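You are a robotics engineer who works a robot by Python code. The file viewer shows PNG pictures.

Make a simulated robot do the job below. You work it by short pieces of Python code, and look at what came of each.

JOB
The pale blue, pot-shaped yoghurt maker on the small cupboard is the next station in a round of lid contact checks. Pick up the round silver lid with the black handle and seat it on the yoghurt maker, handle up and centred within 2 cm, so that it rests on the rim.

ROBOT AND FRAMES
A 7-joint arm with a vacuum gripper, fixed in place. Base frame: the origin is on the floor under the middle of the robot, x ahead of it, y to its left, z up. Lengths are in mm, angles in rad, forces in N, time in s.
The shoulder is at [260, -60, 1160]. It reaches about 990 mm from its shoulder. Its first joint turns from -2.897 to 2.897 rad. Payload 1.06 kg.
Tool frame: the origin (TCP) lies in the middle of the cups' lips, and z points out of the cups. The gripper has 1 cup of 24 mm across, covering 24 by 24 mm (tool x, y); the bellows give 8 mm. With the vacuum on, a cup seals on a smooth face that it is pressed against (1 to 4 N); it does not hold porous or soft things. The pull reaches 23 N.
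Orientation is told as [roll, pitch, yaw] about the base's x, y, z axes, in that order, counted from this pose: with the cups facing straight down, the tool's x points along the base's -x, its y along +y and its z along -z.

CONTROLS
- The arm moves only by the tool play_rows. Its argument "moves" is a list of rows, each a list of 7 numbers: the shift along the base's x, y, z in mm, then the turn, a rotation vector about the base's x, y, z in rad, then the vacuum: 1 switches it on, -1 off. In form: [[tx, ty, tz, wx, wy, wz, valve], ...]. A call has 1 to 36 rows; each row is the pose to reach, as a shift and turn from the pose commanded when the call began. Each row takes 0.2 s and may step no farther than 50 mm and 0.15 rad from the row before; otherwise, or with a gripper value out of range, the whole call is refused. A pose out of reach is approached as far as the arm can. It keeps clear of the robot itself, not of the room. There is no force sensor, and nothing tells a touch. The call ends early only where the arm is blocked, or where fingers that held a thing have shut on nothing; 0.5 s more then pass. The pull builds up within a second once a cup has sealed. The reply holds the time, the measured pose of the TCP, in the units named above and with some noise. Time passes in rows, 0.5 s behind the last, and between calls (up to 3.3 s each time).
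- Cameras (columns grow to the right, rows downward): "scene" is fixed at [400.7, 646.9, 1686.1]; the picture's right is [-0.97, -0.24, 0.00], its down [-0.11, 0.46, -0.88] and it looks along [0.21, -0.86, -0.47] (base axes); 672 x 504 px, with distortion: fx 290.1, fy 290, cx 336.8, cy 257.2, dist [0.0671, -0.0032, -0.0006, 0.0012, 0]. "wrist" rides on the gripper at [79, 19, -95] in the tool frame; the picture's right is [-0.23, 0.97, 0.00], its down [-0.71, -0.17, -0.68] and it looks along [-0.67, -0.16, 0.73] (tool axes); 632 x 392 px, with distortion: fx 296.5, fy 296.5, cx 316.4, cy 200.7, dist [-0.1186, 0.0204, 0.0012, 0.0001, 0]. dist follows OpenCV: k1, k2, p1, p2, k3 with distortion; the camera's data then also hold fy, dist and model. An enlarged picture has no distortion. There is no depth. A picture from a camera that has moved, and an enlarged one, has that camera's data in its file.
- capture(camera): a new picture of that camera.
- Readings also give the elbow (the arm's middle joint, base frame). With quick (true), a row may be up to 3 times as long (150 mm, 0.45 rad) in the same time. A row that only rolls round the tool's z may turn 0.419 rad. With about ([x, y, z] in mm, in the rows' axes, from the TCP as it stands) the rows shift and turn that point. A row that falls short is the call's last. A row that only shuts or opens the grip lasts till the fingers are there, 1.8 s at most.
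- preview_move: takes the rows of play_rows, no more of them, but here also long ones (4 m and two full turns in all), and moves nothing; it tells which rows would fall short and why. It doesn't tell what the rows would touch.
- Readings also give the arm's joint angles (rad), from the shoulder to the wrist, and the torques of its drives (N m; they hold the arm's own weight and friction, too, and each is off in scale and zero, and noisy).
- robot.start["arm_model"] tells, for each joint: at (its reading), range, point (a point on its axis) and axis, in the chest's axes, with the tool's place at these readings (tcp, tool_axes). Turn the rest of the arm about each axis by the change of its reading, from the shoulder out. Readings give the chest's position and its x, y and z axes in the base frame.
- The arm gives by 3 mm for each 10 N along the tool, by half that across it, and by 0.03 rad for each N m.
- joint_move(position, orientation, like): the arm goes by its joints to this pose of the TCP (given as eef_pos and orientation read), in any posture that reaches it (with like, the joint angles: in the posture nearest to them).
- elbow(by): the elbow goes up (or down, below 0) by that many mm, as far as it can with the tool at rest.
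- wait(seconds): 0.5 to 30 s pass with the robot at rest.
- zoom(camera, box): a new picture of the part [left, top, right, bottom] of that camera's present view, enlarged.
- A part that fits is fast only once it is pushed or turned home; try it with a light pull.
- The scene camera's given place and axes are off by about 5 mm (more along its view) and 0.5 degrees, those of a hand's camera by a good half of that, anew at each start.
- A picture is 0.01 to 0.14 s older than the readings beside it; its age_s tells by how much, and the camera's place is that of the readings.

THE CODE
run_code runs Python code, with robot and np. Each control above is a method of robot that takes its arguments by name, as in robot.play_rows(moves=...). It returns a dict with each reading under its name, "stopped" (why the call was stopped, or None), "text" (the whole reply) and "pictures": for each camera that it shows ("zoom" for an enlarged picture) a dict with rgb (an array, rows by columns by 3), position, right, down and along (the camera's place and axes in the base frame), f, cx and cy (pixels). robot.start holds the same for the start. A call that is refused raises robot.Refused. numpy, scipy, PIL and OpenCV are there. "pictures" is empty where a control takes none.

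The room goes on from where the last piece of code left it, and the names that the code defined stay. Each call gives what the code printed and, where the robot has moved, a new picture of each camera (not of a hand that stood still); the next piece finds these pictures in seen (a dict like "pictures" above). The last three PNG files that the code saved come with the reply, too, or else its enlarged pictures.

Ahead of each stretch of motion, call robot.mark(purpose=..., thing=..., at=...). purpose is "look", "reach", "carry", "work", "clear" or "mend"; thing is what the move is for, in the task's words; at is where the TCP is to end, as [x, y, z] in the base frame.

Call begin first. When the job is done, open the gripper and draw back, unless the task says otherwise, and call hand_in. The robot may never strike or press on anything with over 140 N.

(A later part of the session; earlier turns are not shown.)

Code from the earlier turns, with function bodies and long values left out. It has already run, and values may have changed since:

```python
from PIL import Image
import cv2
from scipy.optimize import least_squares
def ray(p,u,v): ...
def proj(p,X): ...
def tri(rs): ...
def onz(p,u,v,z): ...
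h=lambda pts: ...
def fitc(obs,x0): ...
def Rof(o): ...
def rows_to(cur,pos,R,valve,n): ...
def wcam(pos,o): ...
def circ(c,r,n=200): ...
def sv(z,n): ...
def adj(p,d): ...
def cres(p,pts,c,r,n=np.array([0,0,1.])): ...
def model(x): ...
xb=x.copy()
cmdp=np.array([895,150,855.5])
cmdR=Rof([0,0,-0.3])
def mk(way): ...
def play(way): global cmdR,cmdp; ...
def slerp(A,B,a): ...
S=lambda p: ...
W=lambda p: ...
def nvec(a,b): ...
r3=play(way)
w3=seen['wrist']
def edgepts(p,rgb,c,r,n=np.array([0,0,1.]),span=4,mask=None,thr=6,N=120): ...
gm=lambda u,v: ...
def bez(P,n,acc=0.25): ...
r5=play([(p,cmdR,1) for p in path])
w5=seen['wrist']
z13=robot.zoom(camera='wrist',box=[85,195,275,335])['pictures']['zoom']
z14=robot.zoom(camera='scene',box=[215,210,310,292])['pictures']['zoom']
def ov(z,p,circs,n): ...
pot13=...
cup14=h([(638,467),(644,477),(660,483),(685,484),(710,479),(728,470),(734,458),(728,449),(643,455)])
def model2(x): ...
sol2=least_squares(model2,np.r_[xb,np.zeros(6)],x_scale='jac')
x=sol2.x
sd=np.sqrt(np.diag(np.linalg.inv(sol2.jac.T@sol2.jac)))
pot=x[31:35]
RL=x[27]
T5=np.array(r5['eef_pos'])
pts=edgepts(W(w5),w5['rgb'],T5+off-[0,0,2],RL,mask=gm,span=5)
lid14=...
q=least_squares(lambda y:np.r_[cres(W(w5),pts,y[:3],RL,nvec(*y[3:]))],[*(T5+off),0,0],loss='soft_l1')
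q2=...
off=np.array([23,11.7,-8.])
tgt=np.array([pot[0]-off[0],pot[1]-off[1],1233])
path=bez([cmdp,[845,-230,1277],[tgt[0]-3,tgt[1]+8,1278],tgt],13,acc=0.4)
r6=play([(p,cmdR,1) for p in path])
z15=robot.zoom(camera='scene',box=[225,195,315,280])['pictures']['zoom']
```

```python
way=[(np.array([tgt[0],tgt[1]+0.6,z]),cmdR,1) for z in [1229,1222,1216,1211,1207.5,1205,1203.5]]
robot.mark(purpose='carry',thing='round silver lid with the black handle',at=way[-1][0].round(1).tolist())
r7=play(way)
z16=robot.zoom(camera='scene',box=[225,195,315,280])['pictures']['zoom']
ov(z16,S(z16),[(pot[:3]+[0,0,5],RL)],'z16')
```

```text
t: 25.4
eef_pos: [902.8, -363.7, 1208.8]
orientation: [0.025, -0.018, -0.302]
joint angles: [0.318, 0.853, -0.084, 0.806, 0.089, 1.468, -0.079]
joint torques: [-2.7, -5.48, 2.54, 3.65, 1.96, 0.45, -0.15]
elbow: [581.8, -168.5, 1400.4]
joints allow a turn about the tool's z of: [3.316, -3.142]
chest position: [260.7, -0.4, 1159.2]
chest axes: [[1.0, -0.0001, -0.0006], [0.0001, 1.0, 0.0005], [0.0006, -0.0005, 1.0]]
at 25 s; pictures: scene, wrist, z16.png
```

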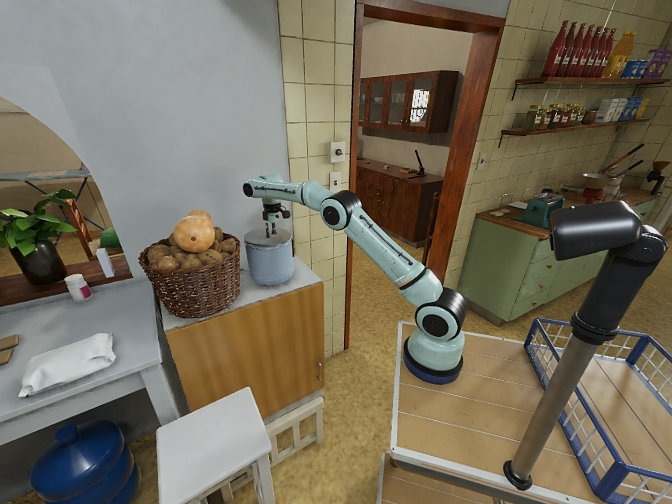

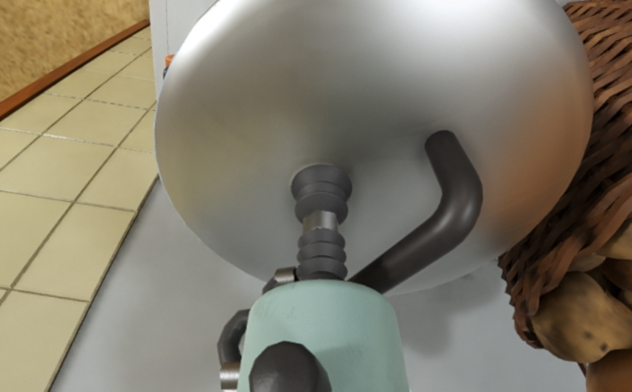

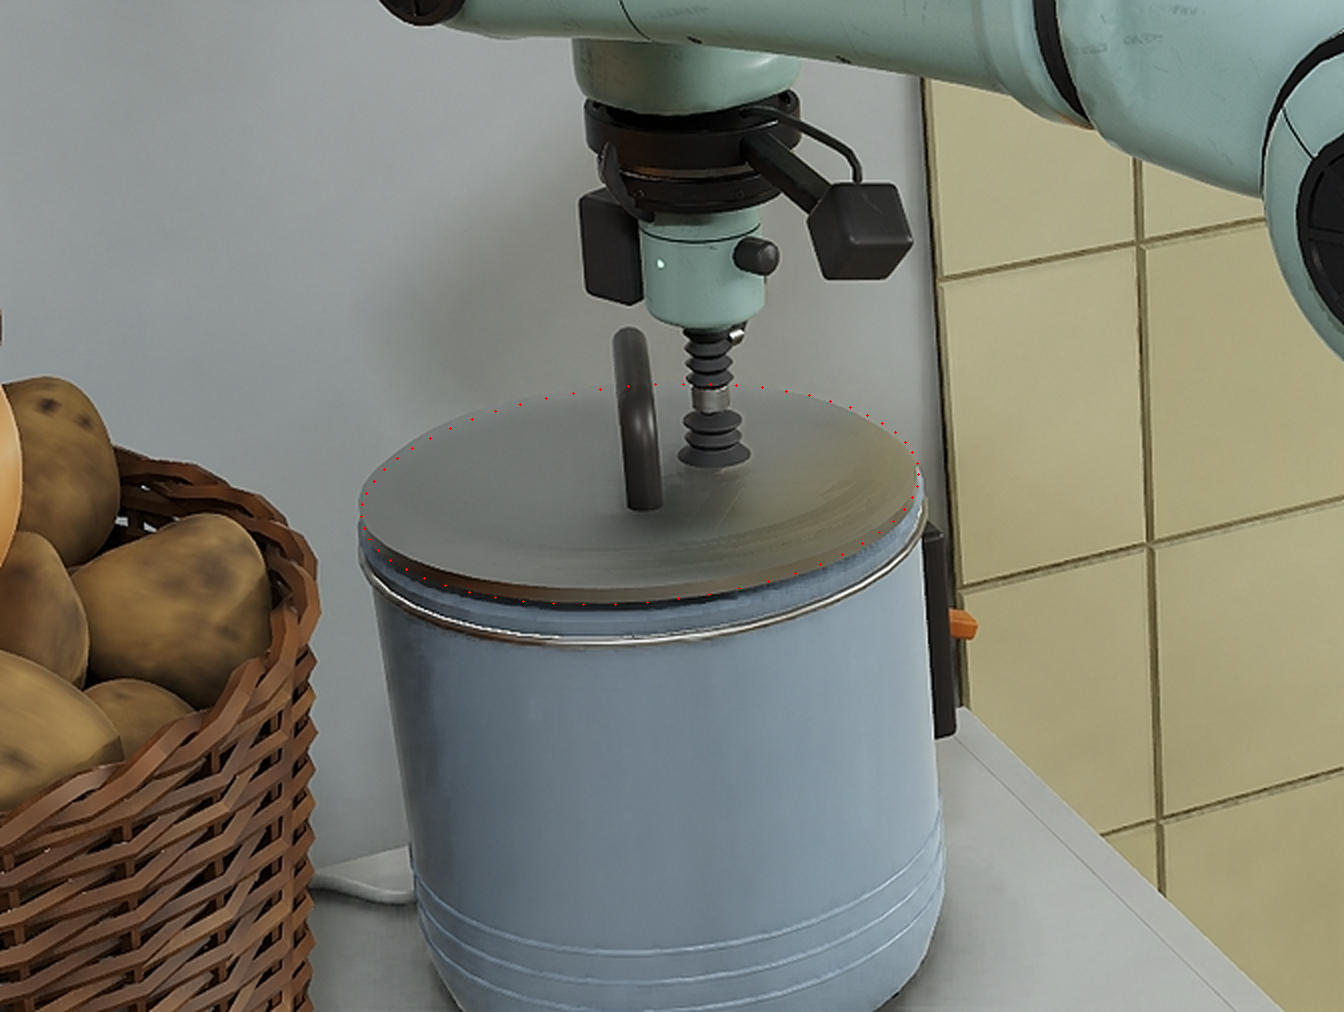

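```python
w7=robot.capture(camera='wrist')['pictures']['wrist'];T7=np.array(r7['eef_pos'])
def fitlid(w,T,y0=None):
    y=np.array([*(T+off),0,0]) if y0 is None else y0
    for sp in (10,4,3):
        pts=edgepts(W(w),w['rgb'],y[:3],RL,nvec(*y[3:]),mask=gm,span=sp,thr=4,N=200)
        q=least_squares(lambda y:cres(W(w),pts,y[:3],RL,nvec(*y[3:])),y,loss='cauchy');y=q.x
    print(len(pts),y[:3],y[:3]-T,y[3:],np.median(np.abs(q.fun)));return y
y3=fitlid(w3,np.array(r3['eef_pos']));y5=fitlid(w5,T5);y7=fitlid(w7,T7)
lid16=h([(359,505),(366,482),(392,456),(372,535),(410,559),(470,578),(540,587),(610,589),(690,584),(770,568),(840,544),(895,510),(918,473),(908,445),(880,422)])
q=least_squares(lambda y:cres(S(z16),lid16,y[:3],RL,nvec(*y[3:])),y7);print(q.x,np.sqrt(np.mean(q.fun**2)))
z17=robot.zoom(camera='scene',box=[240,220,298,258])['pictures']['zoom'];sv(z17,'z17')
```

```text
131 [876.0042 179.2538 729.6256] [23.3042 11.8538 -7.4744] [-0.0181  0.0068] 0.47953247466748494
129 [ 844.029  -106.9431 1260.7163] [21.729  12.3569 -7.5837] [-0.0178  0.0143] 0.3295508585653905
126 [ 925.2857 -350.7006 1200.1357] [22.4857 12.9994 -8.6643] [-0.0207 -0.0367] 0.2893051361248015
[ 926.4735 -350.8253 1201.8966    0.0027   -0.033 ] 0.22987670691880968
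at 25 s; pictures: z17.png
```

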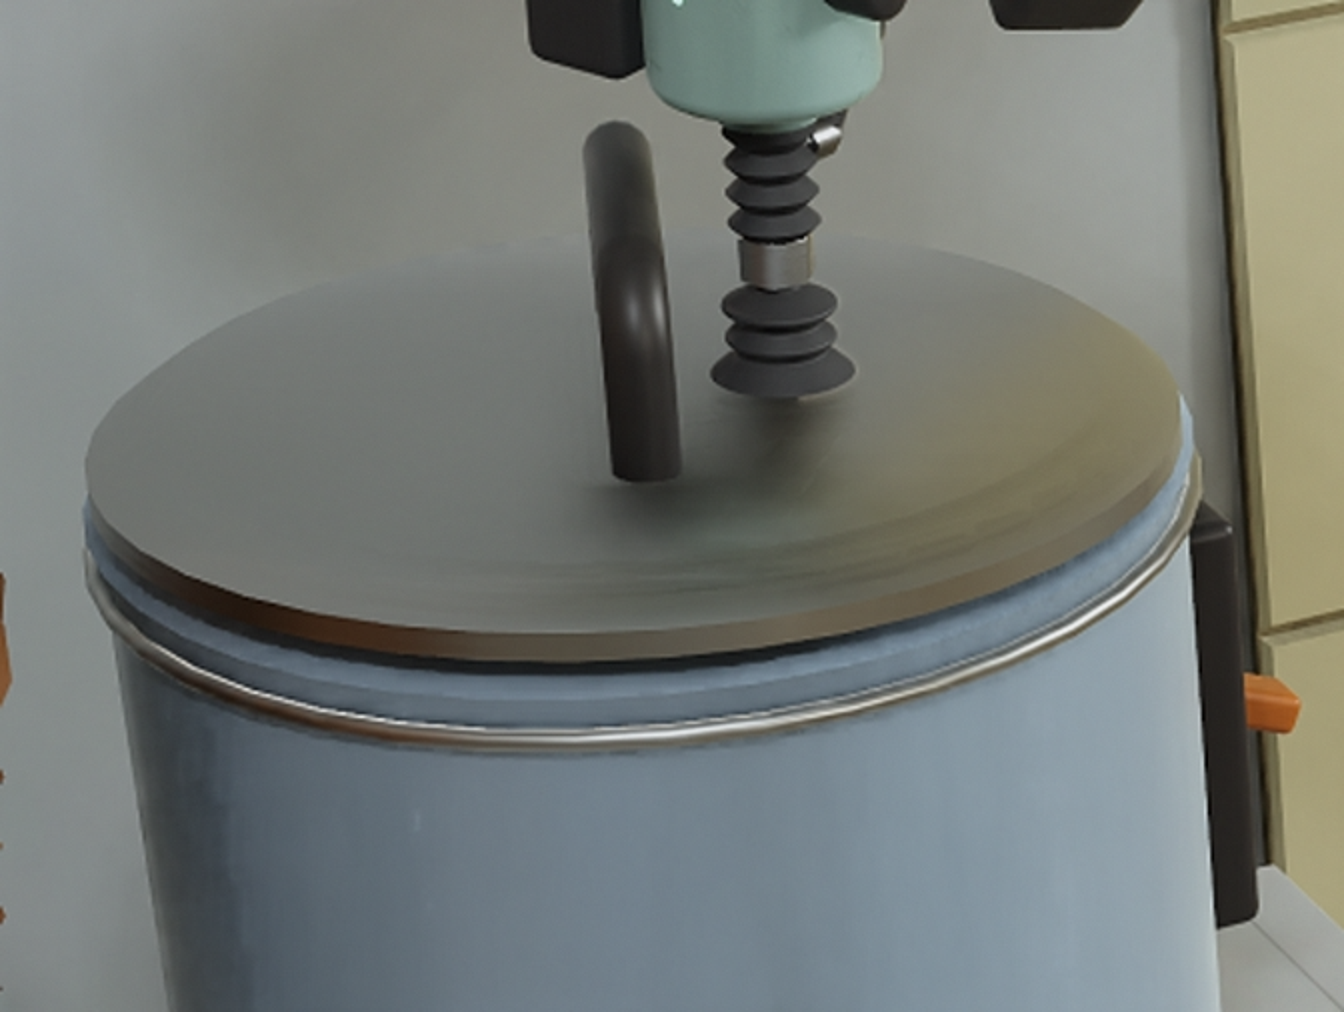

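```python
p0=cmdp.copy()
way=[(np.array([p0[0]-0.3,p0[1]+dy,z]),cmdR,1) for dy,z in [(-.7,1207),(-2,1208.5),(-3,1208),(-3,1206),(-3,1204)]]
robot.mark(purpose='work',thing='round silver lid with the black handle',at=way[-1][0].round(1).tolist())
r8=play(way)
z18=robot.zoom(camera='scene',box=[240,220,298,258])['pictures']['zoom'];sv(z18,'z18')
w8=robot.capture(camera='wrist')['pictures']['wrist'];y8=fitlid(w8,np.array(r8['eef_pos']))
```

```text
t: 26.6
eef_pos: [903.2, -363.8, 1205.8]
orientation: [0.018, -0.017, -0.299]
joint angles: [0.318, 0.853, -0.087, 0.817, 0.084, 1.457, -0.084]
joint torques: [0.08, -10.11, 1.0, 0.13, 1.03, 0.01, -0.05]
elbow: [577.5, -168.2, 1402.9]
joints allow a turn about the tool's z of: [3.316, -3.142]
chest position: [260.9, -0.1, 1159.1]
chest axes: [[1.0, 0.0, -0.0008], [0.0, 1.0, 0.0003], [0.0008, -0.0003, 1.0]]
128 [ 925.2454 -352.7146 1197.0641] [22.0454 11.0854 -8.7359] [-0.018   0.0048] 0.49136835843093285
at 27 s; pictures: scene, wrist, z18.png
```

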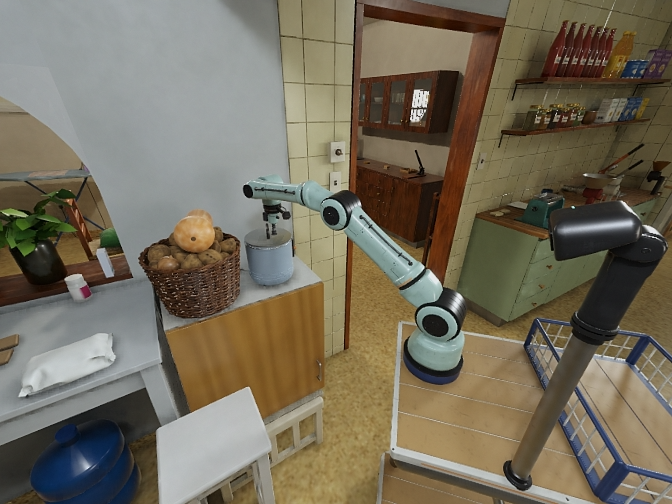

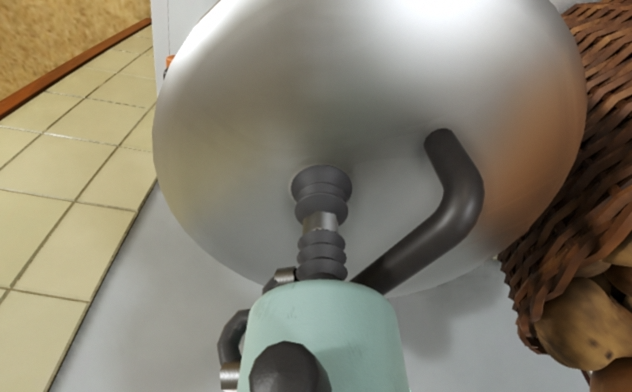

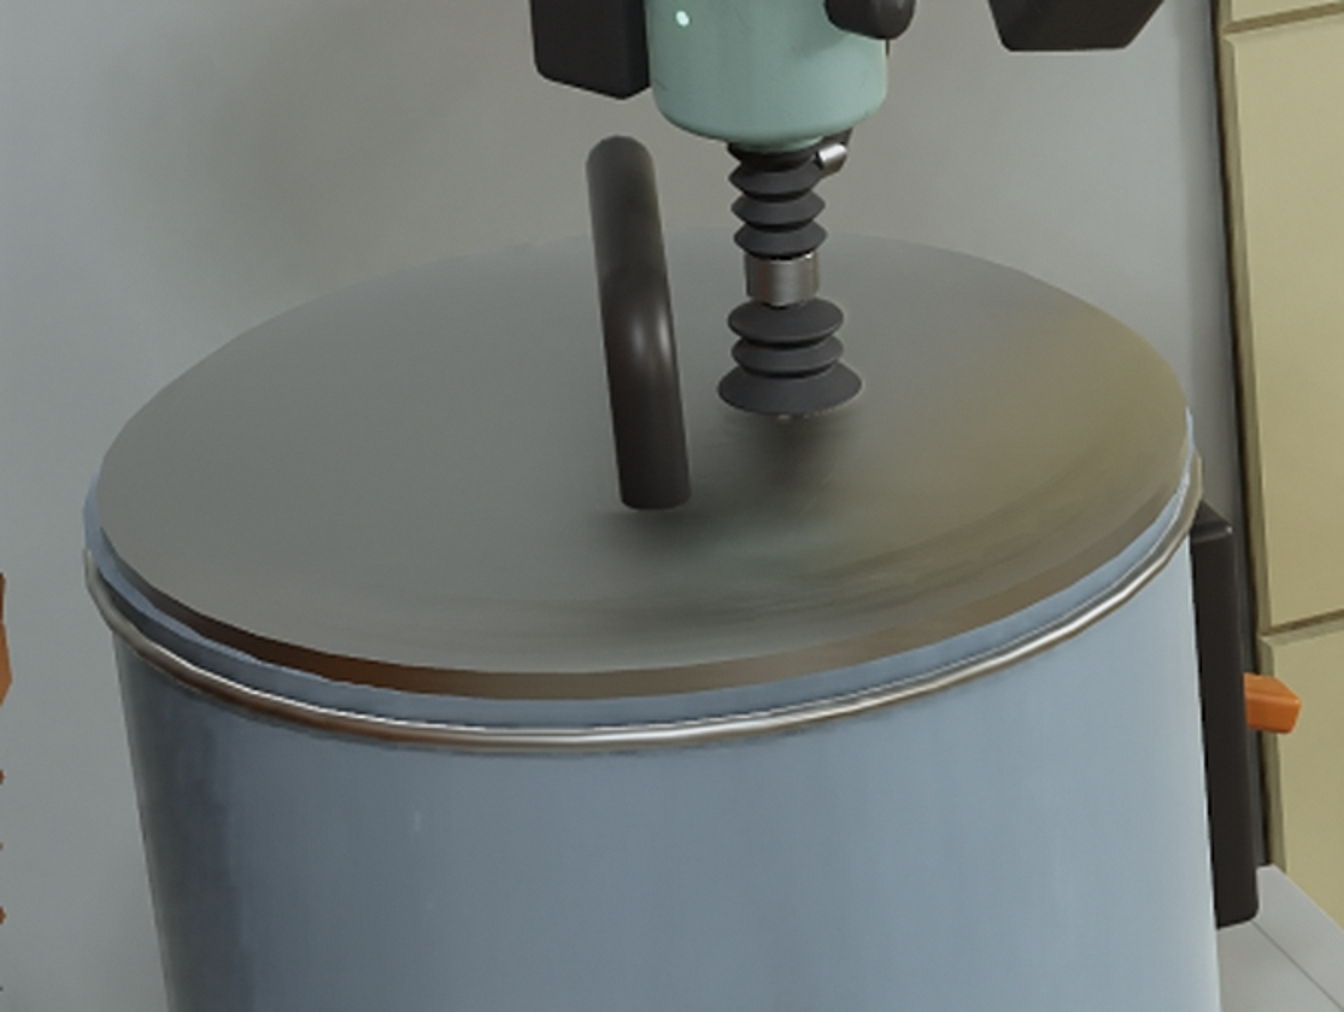

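```python
p0=cmdp.copy()
way=[(p0+[0,0,dz],cmdR,-1) for dz in (0.5,1,1.5,2.5)]
end=p0+[-150,60,125]
way+=[(p,cmdR,-1) for p in bez([p0+[0,0,2.5],p0+[0,0,70],p0+[-50,20,110],end],10,acc=.45)]
robot.mark(purpose='clear',thing='round silver lid with the black handle',at=end.round(1).tolist())
r9=play(way)
z19=robot.zoom(camera='scene',box=[225,212,315,297])['pictures']['zoom'];ov(z19,S(z19),[(pot[:3]+[0,0,4.5],RL)],'z19')
z20=robot.zoom(camera='wrist',box=[170,100,470,310])['pictures']['zoom'];ov(z20,W(z20),[(pot[:3]+[0,0,4.5],RL)],'z20')
```

```text
t: 30.2
eef_pos: [752.6, -306.2, 1328.9]
orientation: [0.018, -0.017, -0.299]
joint angles: [0.237, 0.346, -0.152, 1.353, 0.072, 1.429, -0.091]
joint torques: [0.06, -18.62, -0.96, -10.11, -0.96, 0.0, -0.06]
elbow: [433.3, -106.6, 1535.6]
joints allow a turn about the tool's z of: [3.665, -3.142]
chest position: [261.3, -0.4, 1159.0]
chest axes: [[1.0, 0.0, -0.0011], [0.0, 1.0, 0.0005], [0.0011, -0.0005, 1.0]]
at 30 s; pictures: scene, wrist, z19.png, z20.png
```

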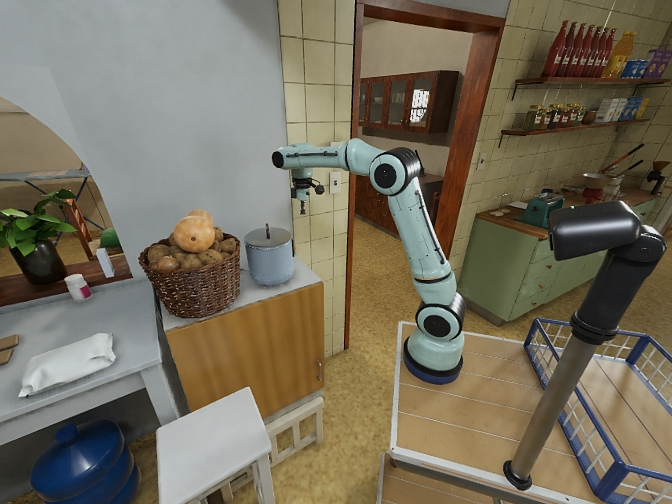

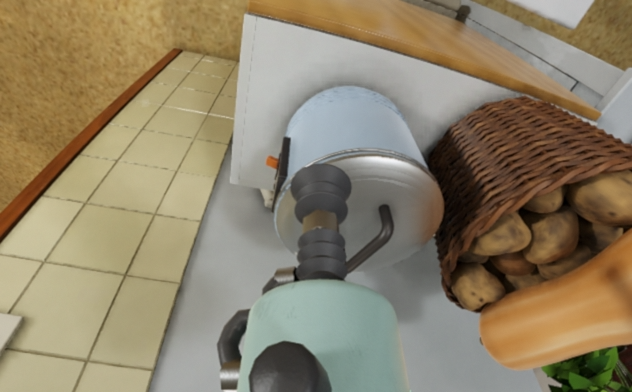

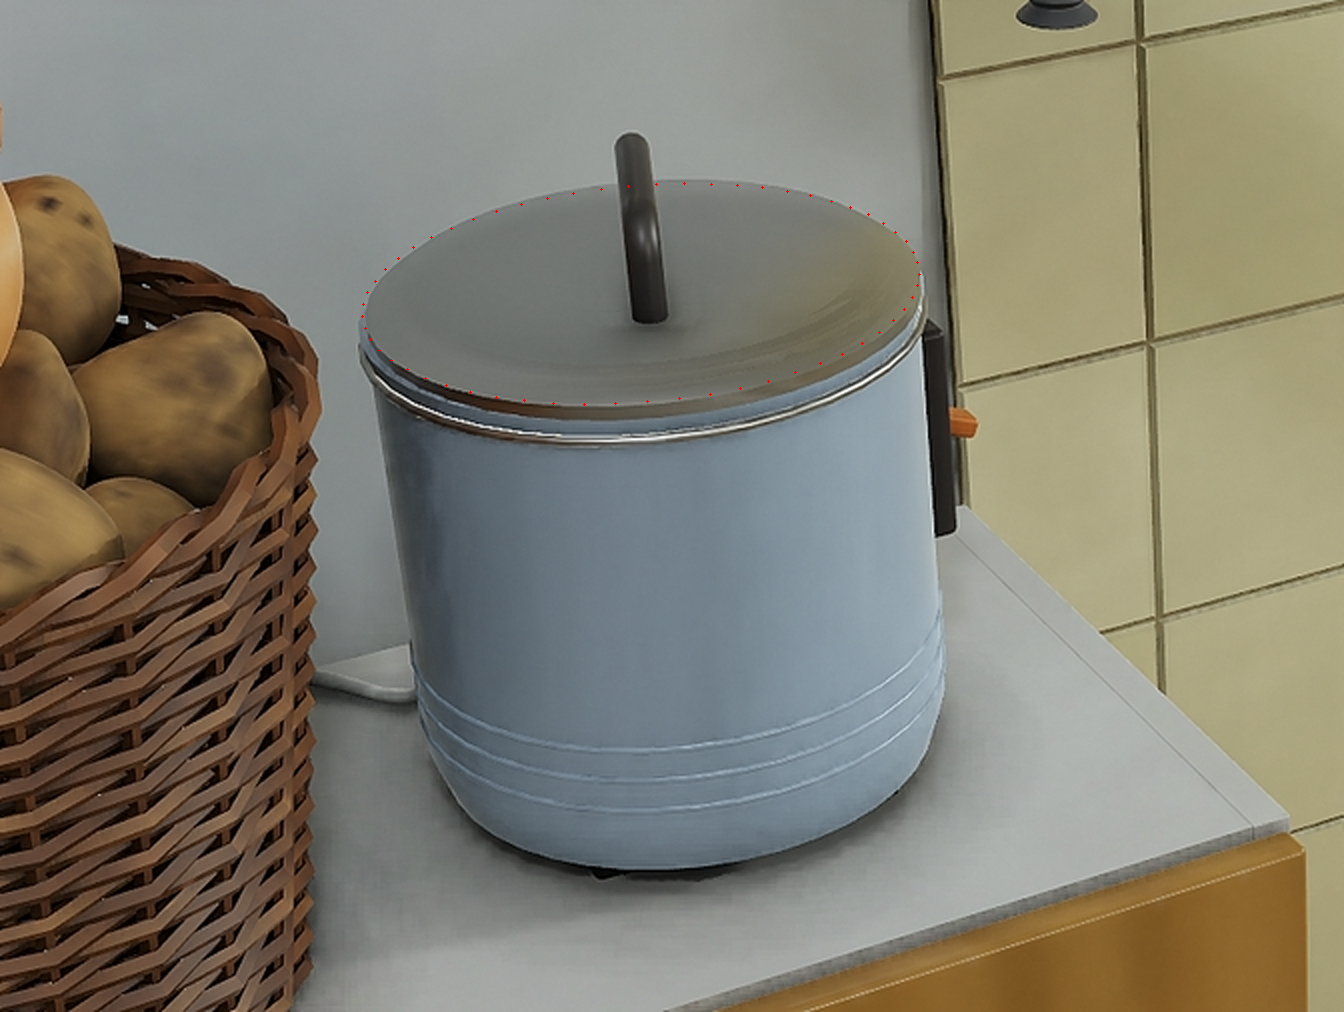

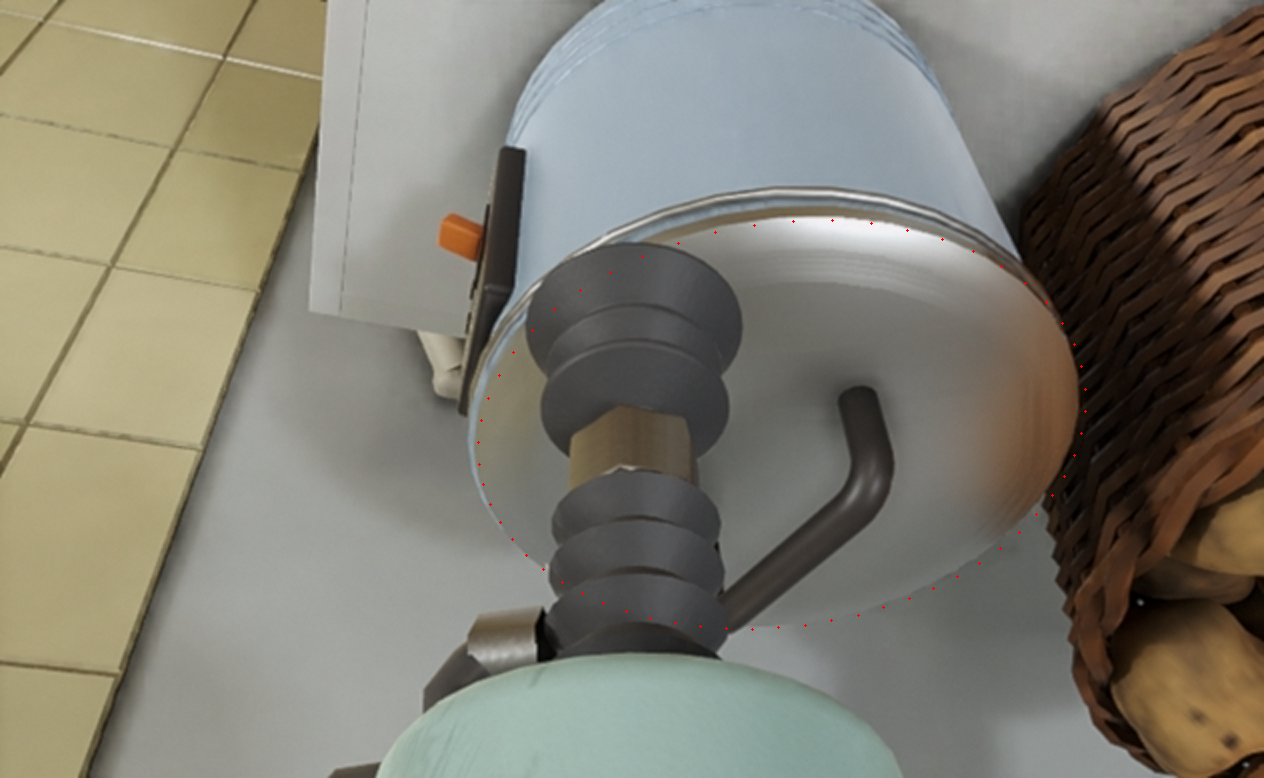

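Request:
hand_in()

```text
Handed in.
```

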